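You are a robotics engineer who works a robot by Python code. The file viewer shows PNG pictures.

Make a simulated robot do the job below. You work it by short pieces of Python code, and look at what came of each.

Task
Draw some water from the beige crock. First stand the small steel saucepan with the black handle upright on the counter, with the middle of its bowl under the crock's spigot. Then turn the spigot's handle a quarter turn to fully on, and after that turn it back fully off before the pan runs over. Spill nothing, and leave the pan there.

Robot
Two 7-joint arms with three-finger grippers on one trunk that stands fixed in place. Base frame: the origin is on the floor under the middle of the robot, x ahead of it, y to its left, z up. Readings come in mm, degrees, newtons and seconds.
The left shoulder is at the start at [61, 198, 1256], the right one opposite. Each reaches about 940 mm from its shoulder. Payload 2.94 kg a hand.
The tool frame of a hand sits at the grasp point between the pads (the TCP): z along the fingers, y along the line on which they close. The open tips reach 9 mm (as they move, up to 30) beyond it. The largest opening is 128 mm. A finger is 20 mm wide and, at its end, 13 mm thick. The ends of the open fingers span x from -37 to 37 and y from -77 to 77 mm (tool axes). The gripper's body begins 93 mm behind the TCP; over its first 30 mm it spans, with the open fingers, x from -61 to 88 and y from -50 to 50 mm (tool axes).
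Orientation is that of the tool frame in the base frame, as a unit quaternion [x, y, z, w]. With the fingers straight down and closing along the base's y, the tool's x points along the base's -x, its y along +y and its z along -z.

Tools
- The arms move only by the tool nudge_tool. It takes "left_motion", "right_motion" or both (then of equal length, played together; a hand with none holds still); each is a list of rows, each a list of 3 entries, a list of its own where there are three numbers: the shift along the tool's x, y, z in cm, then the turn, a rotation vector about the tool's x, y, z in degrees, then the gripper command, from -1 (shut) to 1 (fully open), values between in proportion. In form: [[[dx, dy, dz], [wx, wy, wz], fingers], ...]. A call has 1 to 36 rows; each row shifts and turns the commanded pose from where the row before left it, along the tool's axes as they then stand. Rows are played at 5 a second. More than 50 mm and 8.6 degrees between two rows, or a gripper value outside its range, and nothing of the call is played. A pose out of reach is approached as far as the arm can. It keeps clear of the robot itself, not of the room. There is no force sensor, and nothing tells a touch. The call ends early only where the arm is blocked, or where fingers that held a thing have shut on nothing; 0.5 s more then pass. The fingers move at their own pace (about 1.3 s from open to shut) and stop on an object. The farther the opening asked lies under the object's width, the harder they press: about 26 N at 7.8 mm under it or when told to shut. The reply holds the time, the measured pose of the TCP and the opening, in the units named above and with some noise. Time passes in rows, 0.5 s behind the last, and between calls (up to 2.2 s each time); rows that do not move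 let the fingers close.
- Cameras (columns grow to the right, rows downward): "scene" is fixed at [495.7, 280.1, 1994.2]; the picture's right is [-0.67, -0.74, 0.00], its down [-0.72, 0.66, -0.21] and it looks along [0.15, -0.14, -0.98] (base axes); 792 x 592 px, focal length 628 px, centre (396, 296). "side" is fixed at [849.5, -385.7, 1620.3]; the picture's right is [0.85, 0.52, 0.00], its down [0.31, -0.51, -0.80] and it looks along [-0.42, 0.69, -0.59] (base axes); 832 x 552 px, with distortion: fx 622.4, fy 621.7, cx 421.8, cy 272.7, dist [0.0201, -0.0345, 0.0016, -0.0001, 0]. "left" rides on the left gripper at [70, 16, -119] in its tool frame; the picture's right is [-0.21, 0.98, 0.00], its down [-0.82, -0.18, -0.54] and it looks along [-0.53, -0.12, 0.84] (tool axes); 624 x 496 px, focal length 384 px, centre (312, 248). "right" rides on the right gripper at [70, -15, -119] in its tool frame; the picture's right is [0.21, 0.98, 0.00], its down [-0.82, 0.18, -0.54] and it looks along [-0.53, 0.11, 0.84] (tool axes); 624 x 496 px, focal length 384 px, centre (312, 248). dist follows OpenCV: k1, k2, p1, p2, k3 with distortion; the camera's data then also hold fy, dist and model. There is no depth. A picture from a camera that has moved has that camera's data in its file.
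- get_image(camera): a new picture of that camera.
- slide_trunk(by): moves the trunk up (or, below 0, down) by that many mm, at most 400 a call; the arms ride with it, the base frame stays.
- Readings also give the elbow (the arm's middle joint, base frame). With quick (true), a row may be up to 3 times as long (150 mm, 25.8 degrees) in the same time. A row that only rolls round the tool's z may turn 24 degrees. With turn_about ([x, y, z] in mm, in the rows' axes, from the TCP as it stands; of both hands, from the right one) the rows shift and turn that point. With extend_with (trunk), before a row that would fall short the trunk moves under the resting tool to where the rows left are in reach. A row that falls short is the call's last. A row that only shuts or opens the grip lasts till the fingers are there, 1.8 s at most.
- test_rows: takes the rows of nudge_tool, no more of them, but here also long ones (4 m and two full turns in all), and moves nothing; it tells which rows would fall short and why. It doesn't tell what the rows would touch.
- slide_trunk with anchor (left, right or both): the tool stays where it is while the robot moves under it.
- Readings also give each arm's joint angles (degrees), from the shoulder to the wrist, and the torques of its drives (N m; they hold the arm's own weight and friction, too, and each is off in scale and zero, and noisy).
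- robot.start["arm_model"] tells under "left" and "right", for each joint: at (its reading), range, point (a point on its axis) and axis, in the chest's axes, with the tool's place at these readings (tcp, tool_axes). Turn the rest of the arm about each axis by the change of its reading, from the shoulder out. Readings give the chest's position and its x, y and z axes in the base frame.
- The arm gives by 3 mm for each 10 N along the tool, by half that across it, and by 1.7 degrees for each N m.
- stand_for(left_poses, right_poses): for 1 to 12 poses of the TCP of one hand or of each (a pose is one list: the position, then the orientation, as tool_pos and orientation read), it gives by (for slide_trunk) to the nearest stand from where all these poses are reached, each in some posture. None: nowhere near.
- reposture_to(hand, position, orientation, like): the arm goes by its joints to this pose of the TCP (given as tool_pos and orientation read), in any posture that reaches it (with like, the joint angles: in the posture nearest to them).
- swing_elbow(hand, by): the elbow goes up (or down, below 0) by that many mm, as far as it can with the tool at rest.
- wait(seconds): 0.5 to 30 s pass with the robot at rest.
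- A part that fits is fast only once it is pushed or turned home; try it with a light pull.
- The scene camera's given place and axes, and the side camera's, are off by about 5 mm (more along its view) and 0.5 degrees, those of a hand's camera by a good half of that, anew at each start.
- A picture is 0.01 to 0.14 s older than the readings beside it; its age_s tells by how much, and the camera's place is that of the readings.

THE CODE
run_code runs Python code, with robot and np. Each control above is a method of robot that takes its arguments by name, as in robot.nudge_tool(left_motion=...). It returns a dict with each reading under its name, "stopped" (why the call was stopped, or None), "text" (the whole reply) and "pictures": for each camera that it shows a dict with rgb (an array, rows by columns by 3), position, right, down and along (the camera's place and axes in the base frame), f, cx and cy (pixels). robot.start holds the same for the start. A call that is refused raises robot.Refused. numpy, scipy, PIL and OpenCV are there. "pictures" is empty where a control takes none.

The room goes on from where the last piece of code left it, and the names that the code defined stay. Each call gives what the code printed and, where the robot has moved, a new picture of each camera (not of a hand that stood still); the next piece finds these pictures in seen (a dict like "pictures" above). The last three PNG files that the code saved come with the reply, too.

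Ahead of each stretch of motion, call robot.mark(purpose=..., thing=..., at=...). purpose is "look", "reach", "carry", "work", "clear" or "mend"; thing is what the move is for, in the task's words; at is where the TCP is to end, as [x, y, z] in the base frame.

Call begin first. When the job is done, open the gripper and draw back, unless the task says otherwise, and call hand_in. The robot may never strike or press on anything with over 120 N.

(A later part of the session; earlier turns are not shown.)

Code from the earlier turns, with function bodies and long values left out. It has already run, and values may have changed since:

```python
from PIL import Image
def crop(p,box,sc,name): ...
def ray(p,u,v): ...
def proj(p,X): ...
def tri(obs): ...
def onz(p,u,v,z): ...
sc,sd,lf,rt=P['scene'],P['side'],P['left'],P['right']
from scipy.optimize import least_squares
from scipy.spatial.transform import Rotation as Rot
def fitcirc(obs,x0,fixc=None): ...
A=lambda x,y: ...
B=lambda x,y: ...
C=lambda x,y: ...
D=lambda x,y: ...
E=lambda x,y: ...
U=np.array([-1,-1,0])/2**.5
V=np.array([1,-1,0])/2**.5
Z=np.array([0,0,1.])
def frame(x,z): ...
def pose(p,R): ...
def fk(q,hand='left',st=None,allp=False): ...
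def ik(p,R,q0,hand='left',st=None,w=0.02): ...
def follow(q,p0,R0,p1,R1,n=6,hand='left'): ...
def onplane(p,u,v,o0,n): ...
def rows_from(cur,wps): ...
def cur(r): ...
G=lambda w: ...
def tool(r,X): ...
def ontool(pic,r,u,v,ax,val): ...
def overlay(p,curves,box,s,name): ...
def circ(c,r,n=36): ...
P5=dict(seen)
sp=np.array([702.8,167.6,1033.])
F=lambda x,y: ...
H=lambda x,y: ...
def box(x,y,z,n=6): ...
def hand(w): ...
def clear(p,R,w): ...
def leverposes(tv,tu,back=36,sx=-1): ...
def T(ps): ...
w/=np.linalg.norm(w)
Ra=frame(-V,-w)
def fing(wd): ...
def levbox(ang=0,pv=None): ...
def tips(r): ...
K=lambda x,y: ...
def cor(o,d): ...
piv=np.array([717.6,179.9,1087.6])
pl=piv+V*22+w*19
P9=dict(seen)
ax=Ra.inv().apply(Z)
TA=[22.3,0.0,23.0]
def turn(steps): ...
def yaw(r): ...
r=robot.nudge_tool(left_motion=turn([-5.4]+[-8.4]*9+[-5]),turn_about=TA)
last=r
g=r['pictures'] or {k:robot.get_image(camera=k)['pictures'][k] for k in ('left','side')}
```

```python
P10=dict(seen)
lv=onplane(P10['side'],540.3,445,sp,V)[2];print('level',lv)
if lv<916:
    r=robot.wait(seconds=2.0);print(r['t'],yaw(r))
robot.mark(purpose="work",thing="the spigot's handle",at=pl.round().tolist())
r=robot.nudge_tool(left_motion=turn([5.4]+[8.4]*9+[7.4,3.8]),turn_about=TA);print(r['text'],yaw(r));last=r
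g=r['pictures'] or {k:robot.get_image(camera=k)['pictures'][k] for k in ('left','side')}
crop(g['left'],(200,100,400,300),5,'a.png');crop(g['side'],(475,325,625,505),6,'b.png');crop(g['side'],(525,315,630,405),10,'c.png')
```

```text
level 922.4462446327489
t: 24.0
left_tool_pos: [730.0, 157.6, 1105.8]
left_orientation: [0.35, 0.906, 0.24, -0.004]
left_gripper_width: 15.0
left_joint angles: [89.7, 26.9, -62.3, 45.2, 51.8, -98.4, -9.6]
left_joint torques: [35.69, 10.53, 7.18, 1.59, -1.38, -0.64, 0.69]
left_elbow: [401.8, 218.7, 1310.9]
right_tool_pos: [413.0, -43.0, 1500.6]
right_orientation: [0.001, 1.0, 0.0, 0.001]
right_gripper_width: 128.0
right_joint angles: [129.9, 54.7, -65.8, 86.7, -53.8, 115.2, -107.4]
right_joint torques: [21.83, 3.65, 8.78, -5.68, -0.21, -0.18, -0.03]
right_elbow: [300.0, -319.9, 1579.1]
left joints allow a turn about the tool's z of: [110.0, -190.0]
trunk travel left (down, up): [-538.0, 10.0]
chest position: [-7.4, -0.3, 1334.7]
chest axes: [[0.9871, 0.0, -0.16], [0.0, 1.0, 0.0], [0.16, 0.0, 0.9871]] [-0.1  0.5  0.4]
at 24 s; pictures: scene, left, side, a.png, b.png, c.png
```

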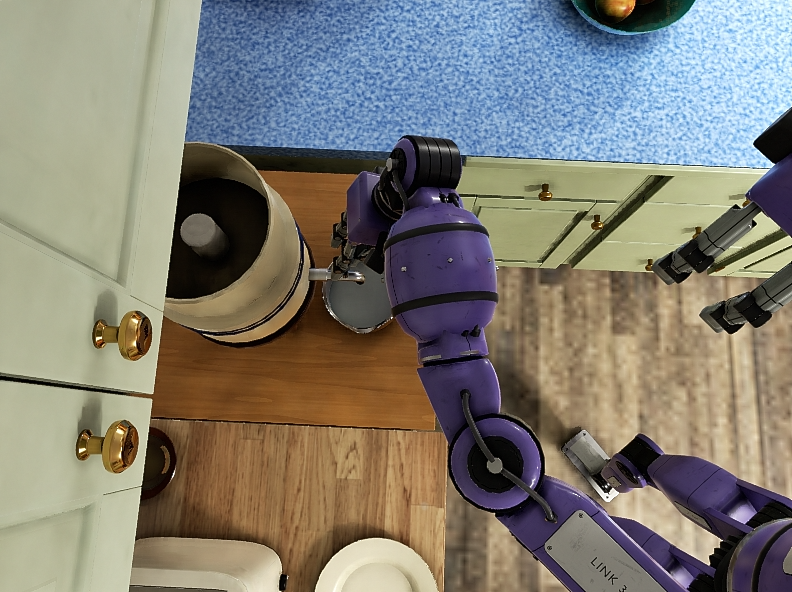

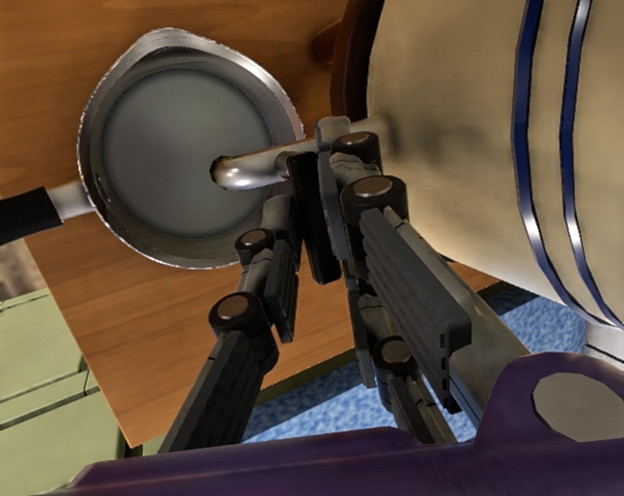

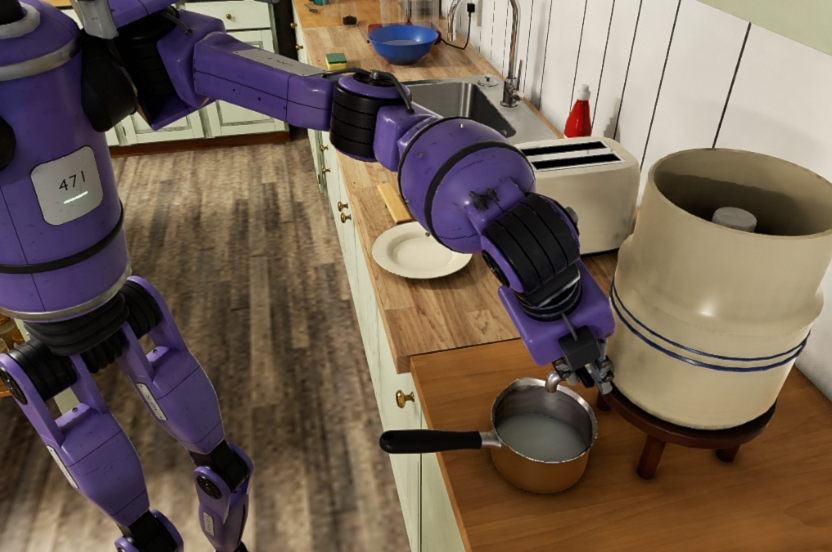

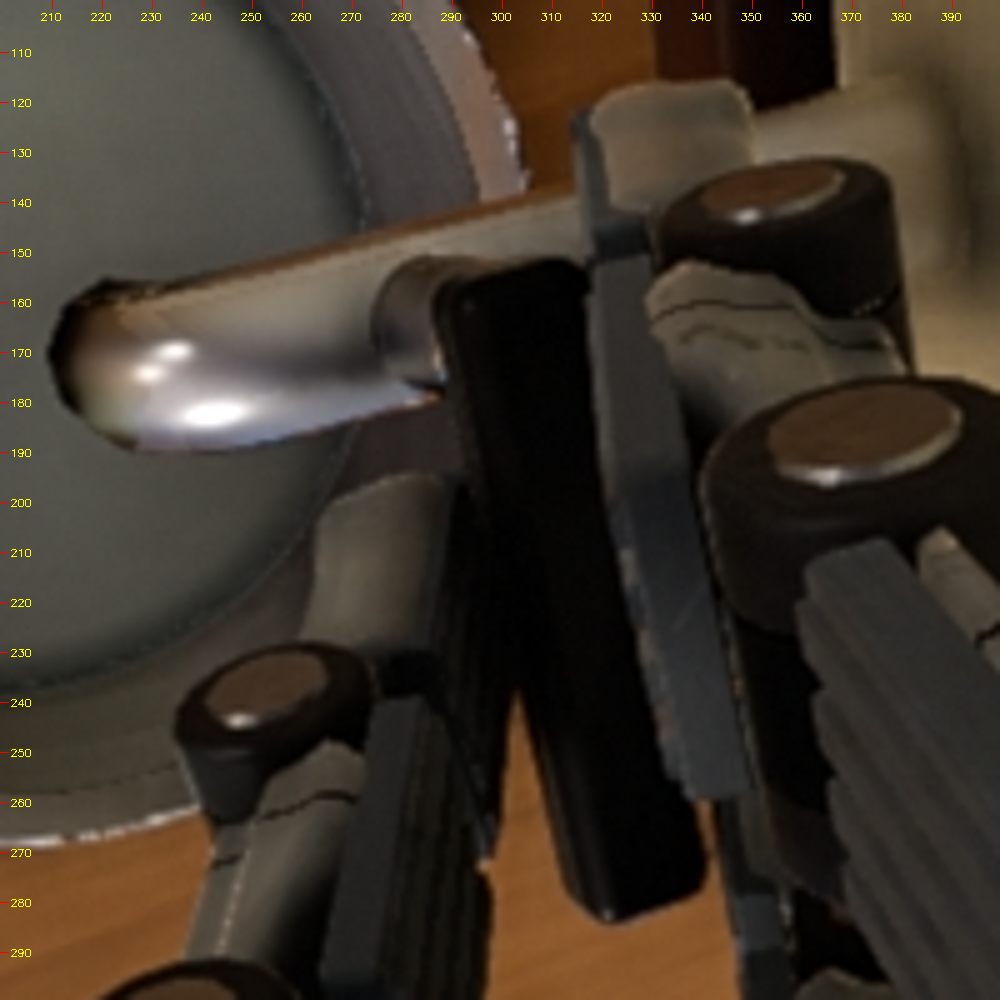

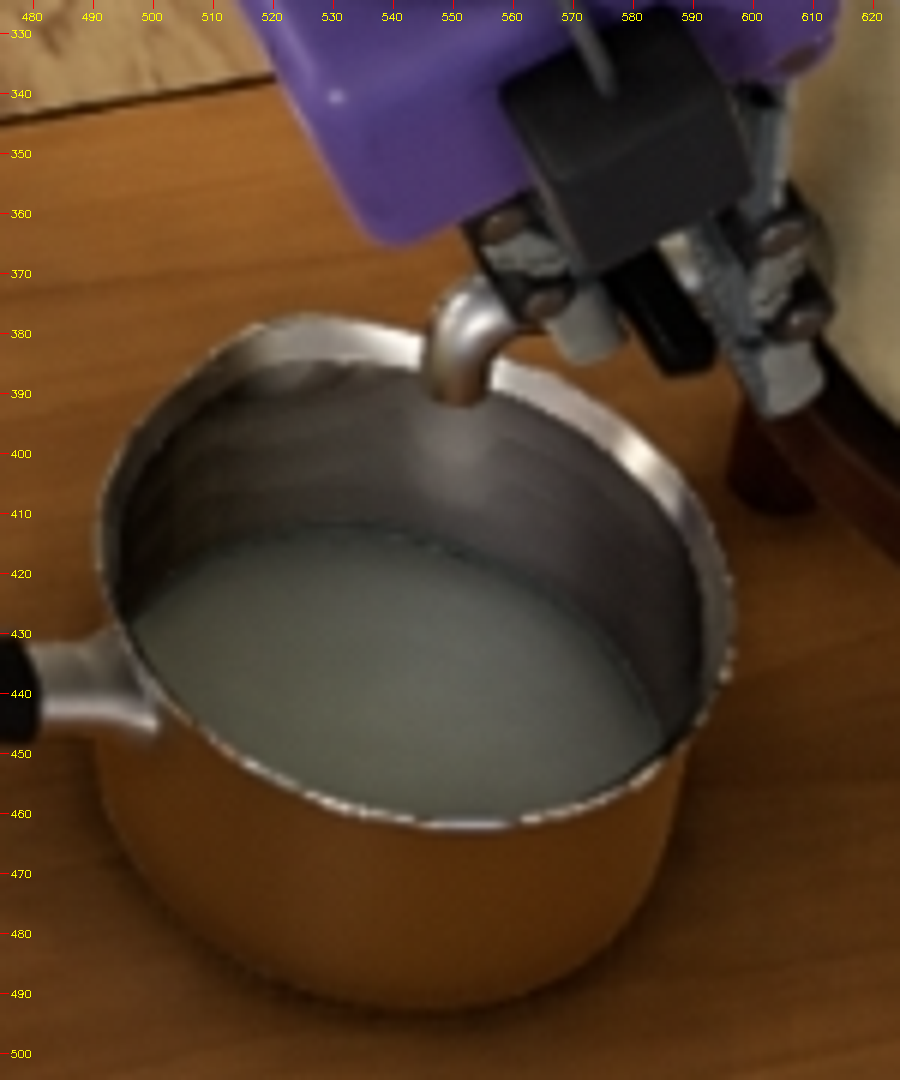

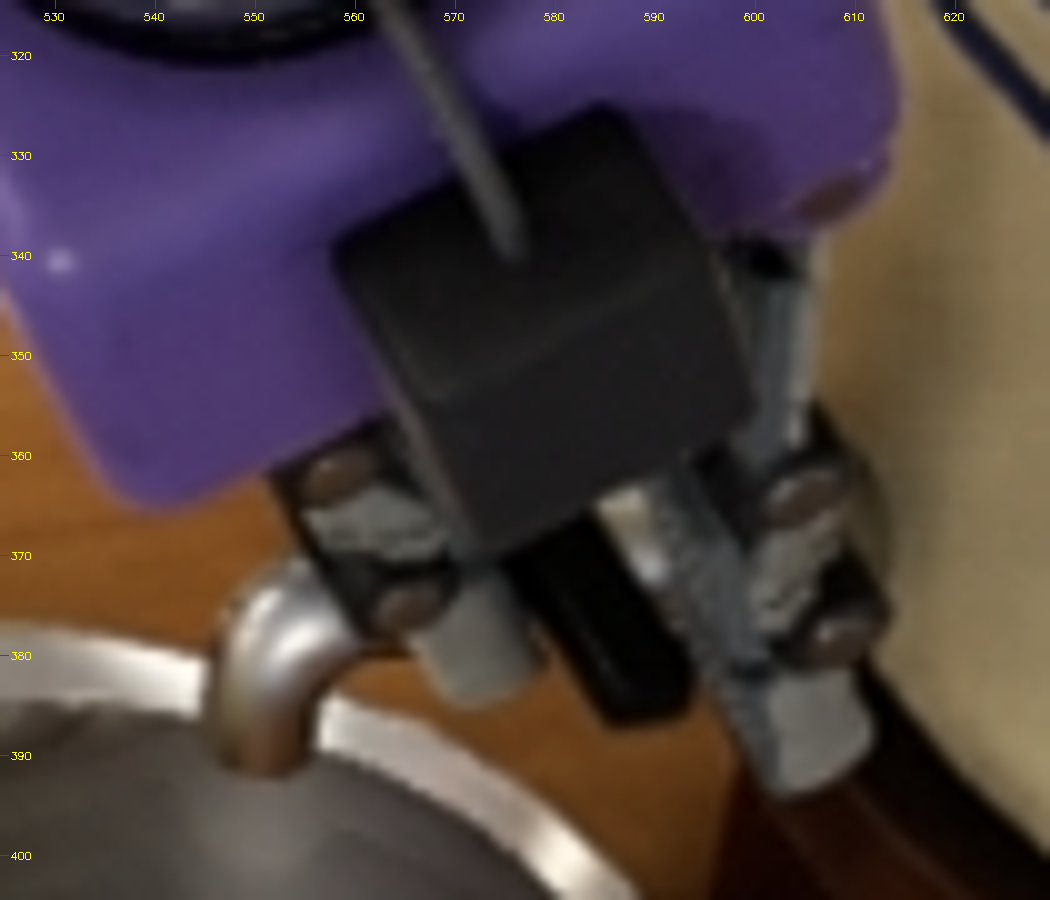

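```python
P11=dict(seen)
pcn=np.array([700.5,167.0])
for nm,uv in [('empty',(530,414.7)),('on',(530,413.5)),('off',(530,411.3))]:
    o,d=ray(sd,*uv)
    s=least_squares(lambda s:np.linalg.norm((o+d*s[0])[:2]-pcn)-61.5,[1000]).x[0];print(nm,o+d*s)
ims=[Image.fromarray(p['side']['rgb']).crop((485,370,605,470)).resize((600,500),Image.BICUBIC) for p in (P9,P10,P11)]
Image.fromarray(np.clip(np.hstack([np.array(i) for i in ims])*1.8,0,255).astype('uint8')).save('a.png')
ims=[Image.fromarray(p['left']['rgb']).crop((60,15,320,280)).resize((780,795),Image.BICUBIC) for p in (P9,P11)]
Image.fromarray(np.clip(np.hstack([np.array(i) for i in ims])*1.8,0,255).astype('uint8')).save('b.png')
```

```text
empty [665.7 217.7 911.9]
on [665.5 217.6 914.6]
off [665.1 217.3 919.4]
at 24 s; pictures: a.png, b.png
```

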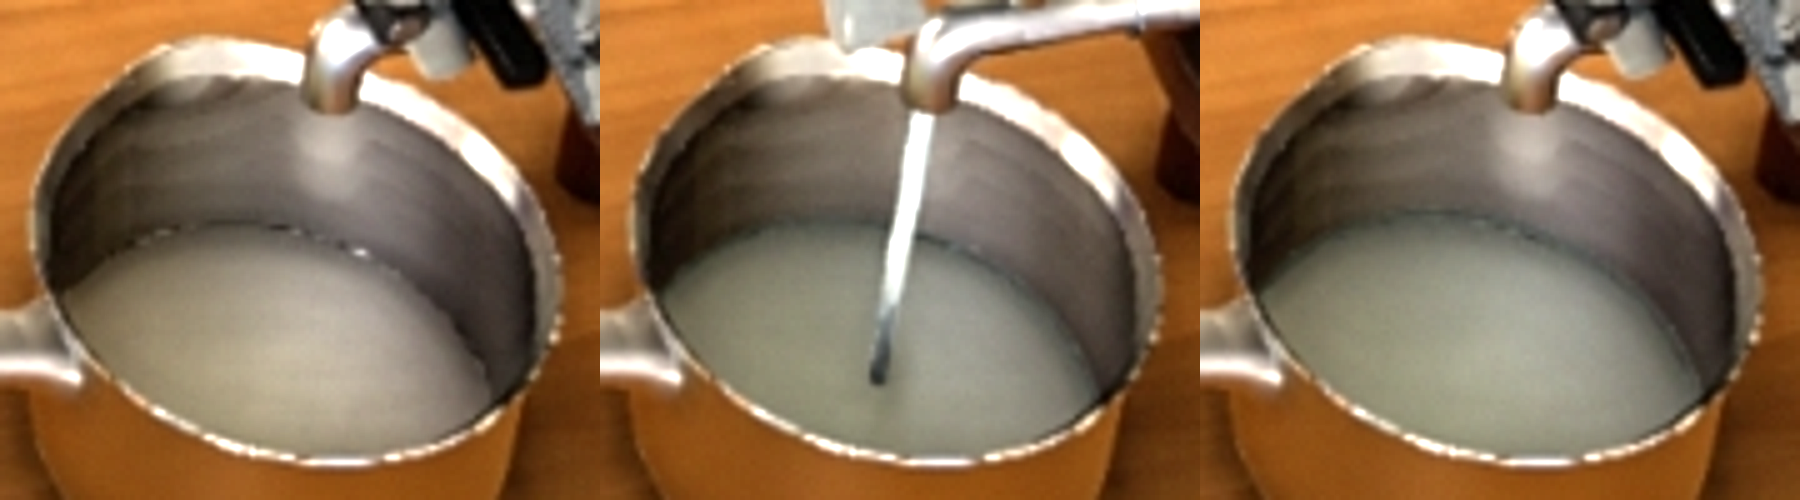

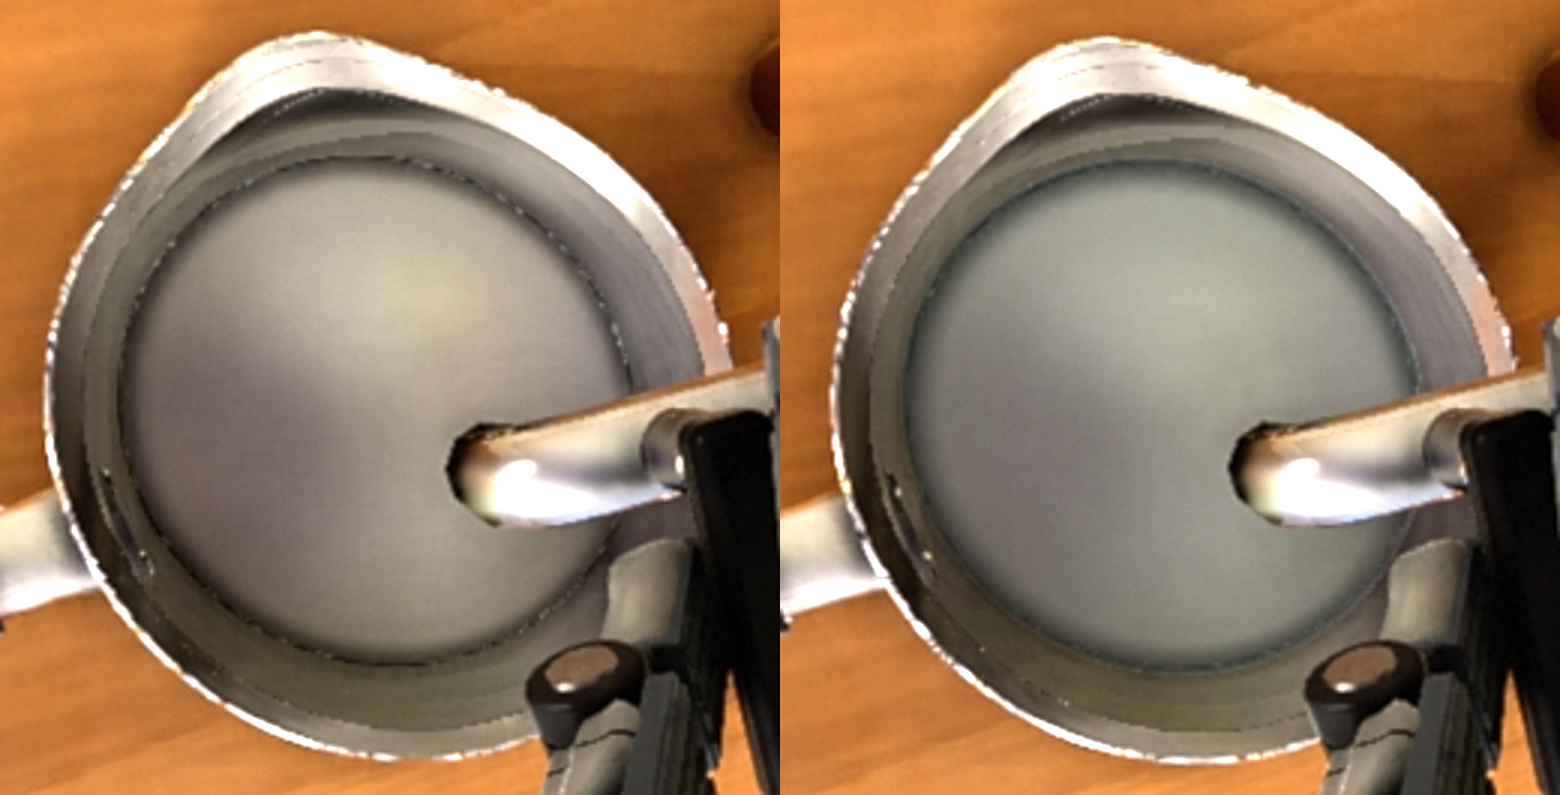

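```python
c=(pl.copy(),Rot.from_euler('z',1.2,degrees=True)*Ra)
prof=[(0,0,0,32),(8,0,0,32),(25,0,0,32),(42,8,3,32),(52,28,14,60),(55,55,32,128),(55,82,52,128),(55,104,70,128),(55,114,80,128)]
wps=[(pl+w*a+U*b-V*d,c[1],G(g)) for a,b,d,g in prof]
rows=rows_from(c,wps)
t=robot.test_rows(left_motion=rows)['text'];print(t,wps[-1][0])
if 'every row' in t:
    robot.mark(purpose="clear",thing="the spigot's handle",at=wps[-1][0].round().tolist())
    r=robot.nudge_tool(left_motion=rows);print(r['text']);last=r
    g={k:robot.get_image(camera=k)['pictures'][k] for k in ('scene','side')}
    for k,bx,nm in (('scene',(295,225,415,345),'a.png'),('side',(485,335,625,475),'b.png')):
        Image.fromarray(np.hstack([np.array(Image.fromarray(p[k]['rgb']).crop(bx).resize((840,840),Image.BICUBIC)) for p in (P5,g)])).save(nm)
```

```text
every row is in reach [ 583.3  108.  1152.9]
t: 27.1
left_tool_pos: [581.9, 108.3, 1155.2]
left_orientation: [0.338, 0.91, 0.24, -0.002]
left_gripper_width: 128.0
left_joint angles: [98.4, 43.1, -78.7, 89.5, 77.0, -105.6, 23.8]
left_joint torques: [27.81, 6.38, 10.08, -1.3, -0.47, -0.88, -0.06]
left_elbow: [383.2, 300.3, 1389.5]
right_tool_pos: [413.0, -43.0, 1500.3]
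right_orientation: [0.001, 1.0, 0.0, 0.001]
right_gripper_width: 128.0
right_joint angles: [129.8, 54.7, -65.9, 86.7, -53.8, 115.2, -107.4]
right_joint torques: [21.52, 3.65, 8.35, -5.29, -0.09, -0.07, -0.11]
right_elbow: [300.0, -319.9, 1579.1]
left joints allow a turn about the tool's z of: [190.0, -150.0]
trunk travel left (down, up): [-538.0, 10.0]
chest position: [-7.2, 0.7, 1334.0]
chest axes: [[0.9872, 0.0, -0.1595], [0.0, 1.0, 0.0], [0.1595, 0.0, 0.9872]]
at 27 s; pictures: scene, left, side, a.png, b.png
```

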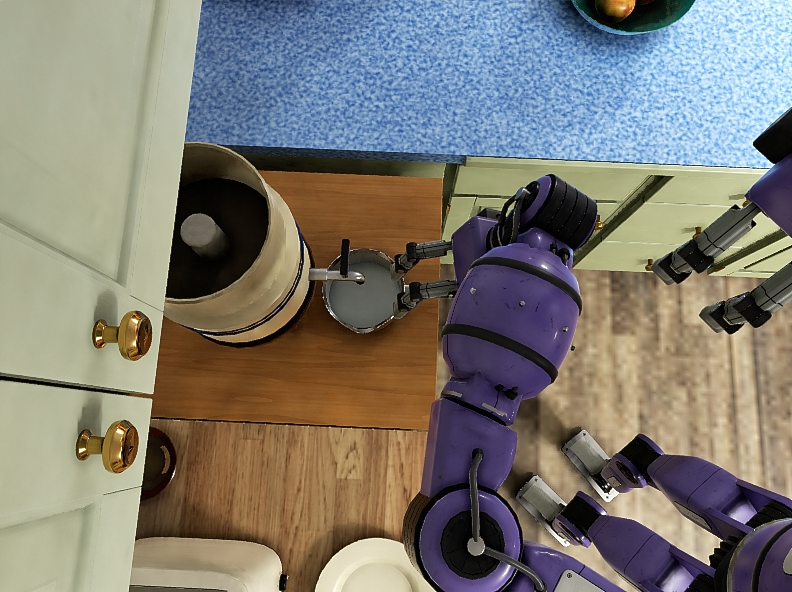

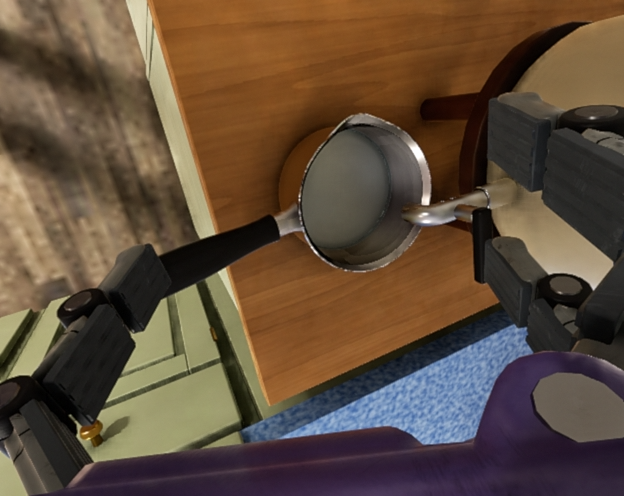

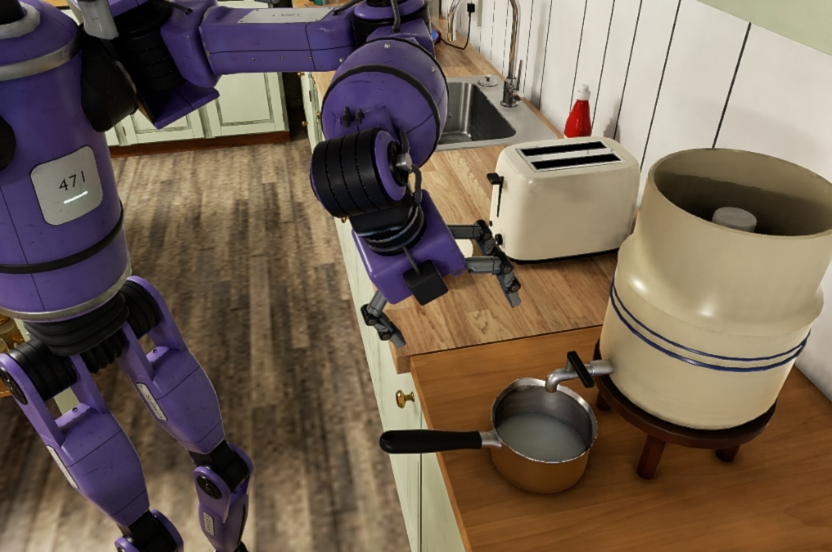

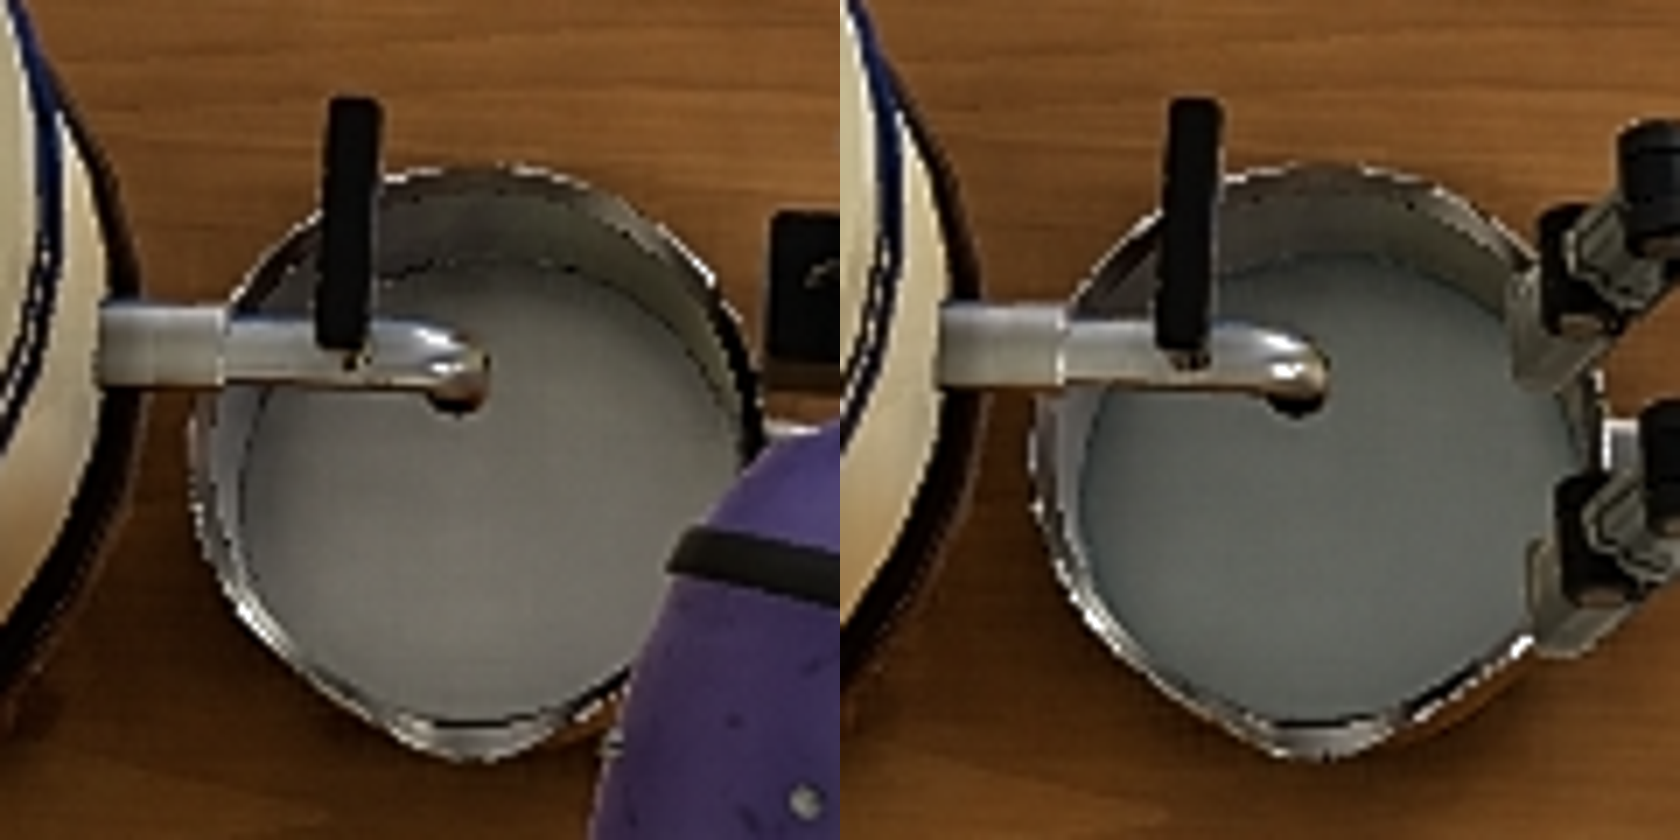

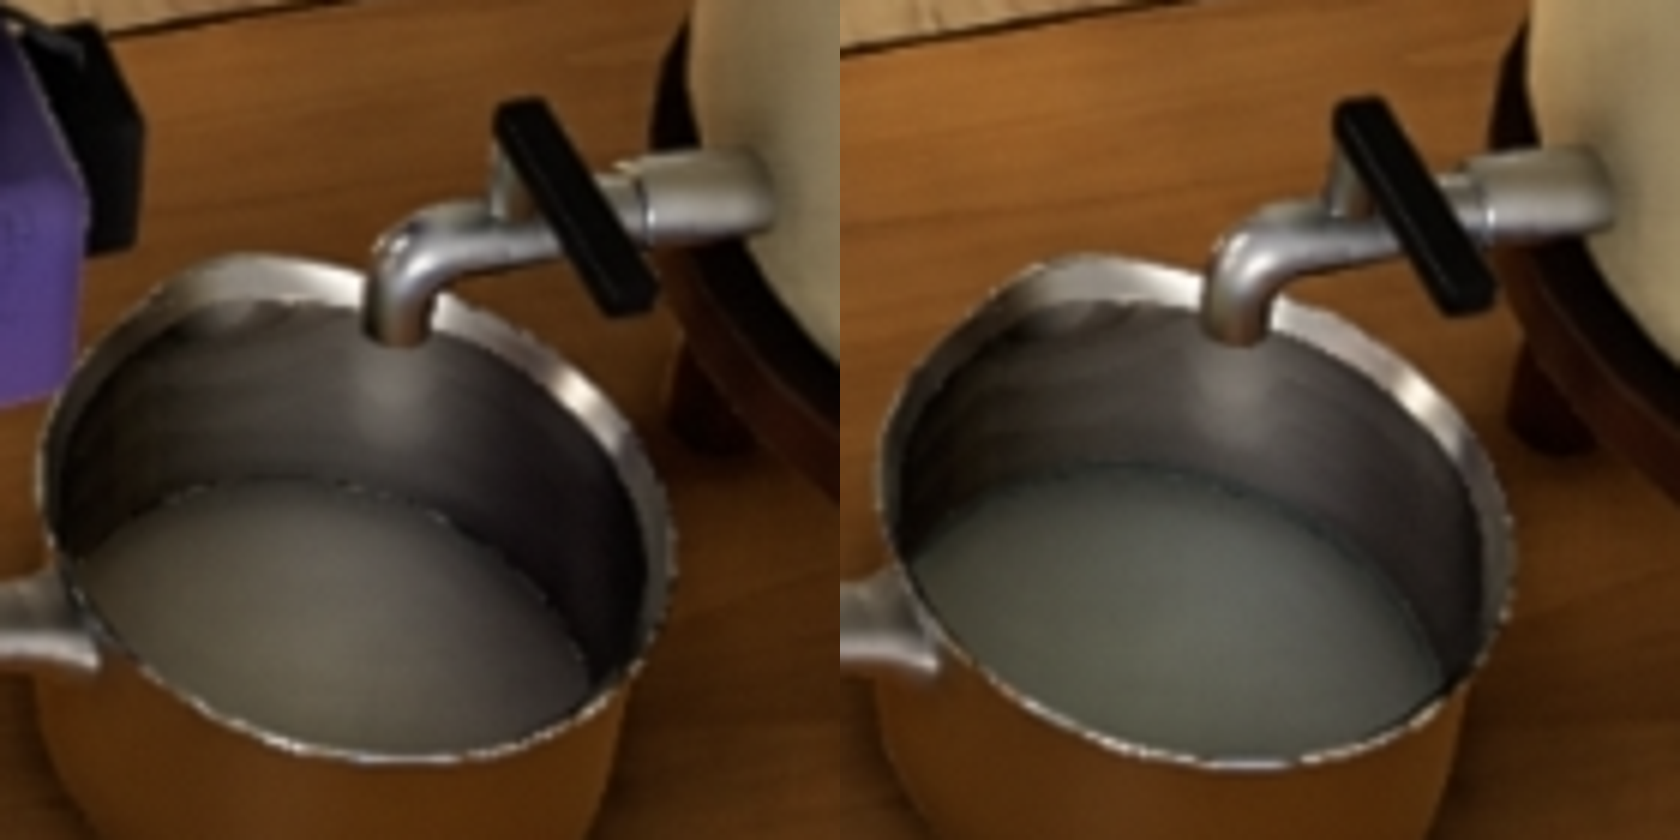

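Request:
hand_in()

```text
Handed in.
```

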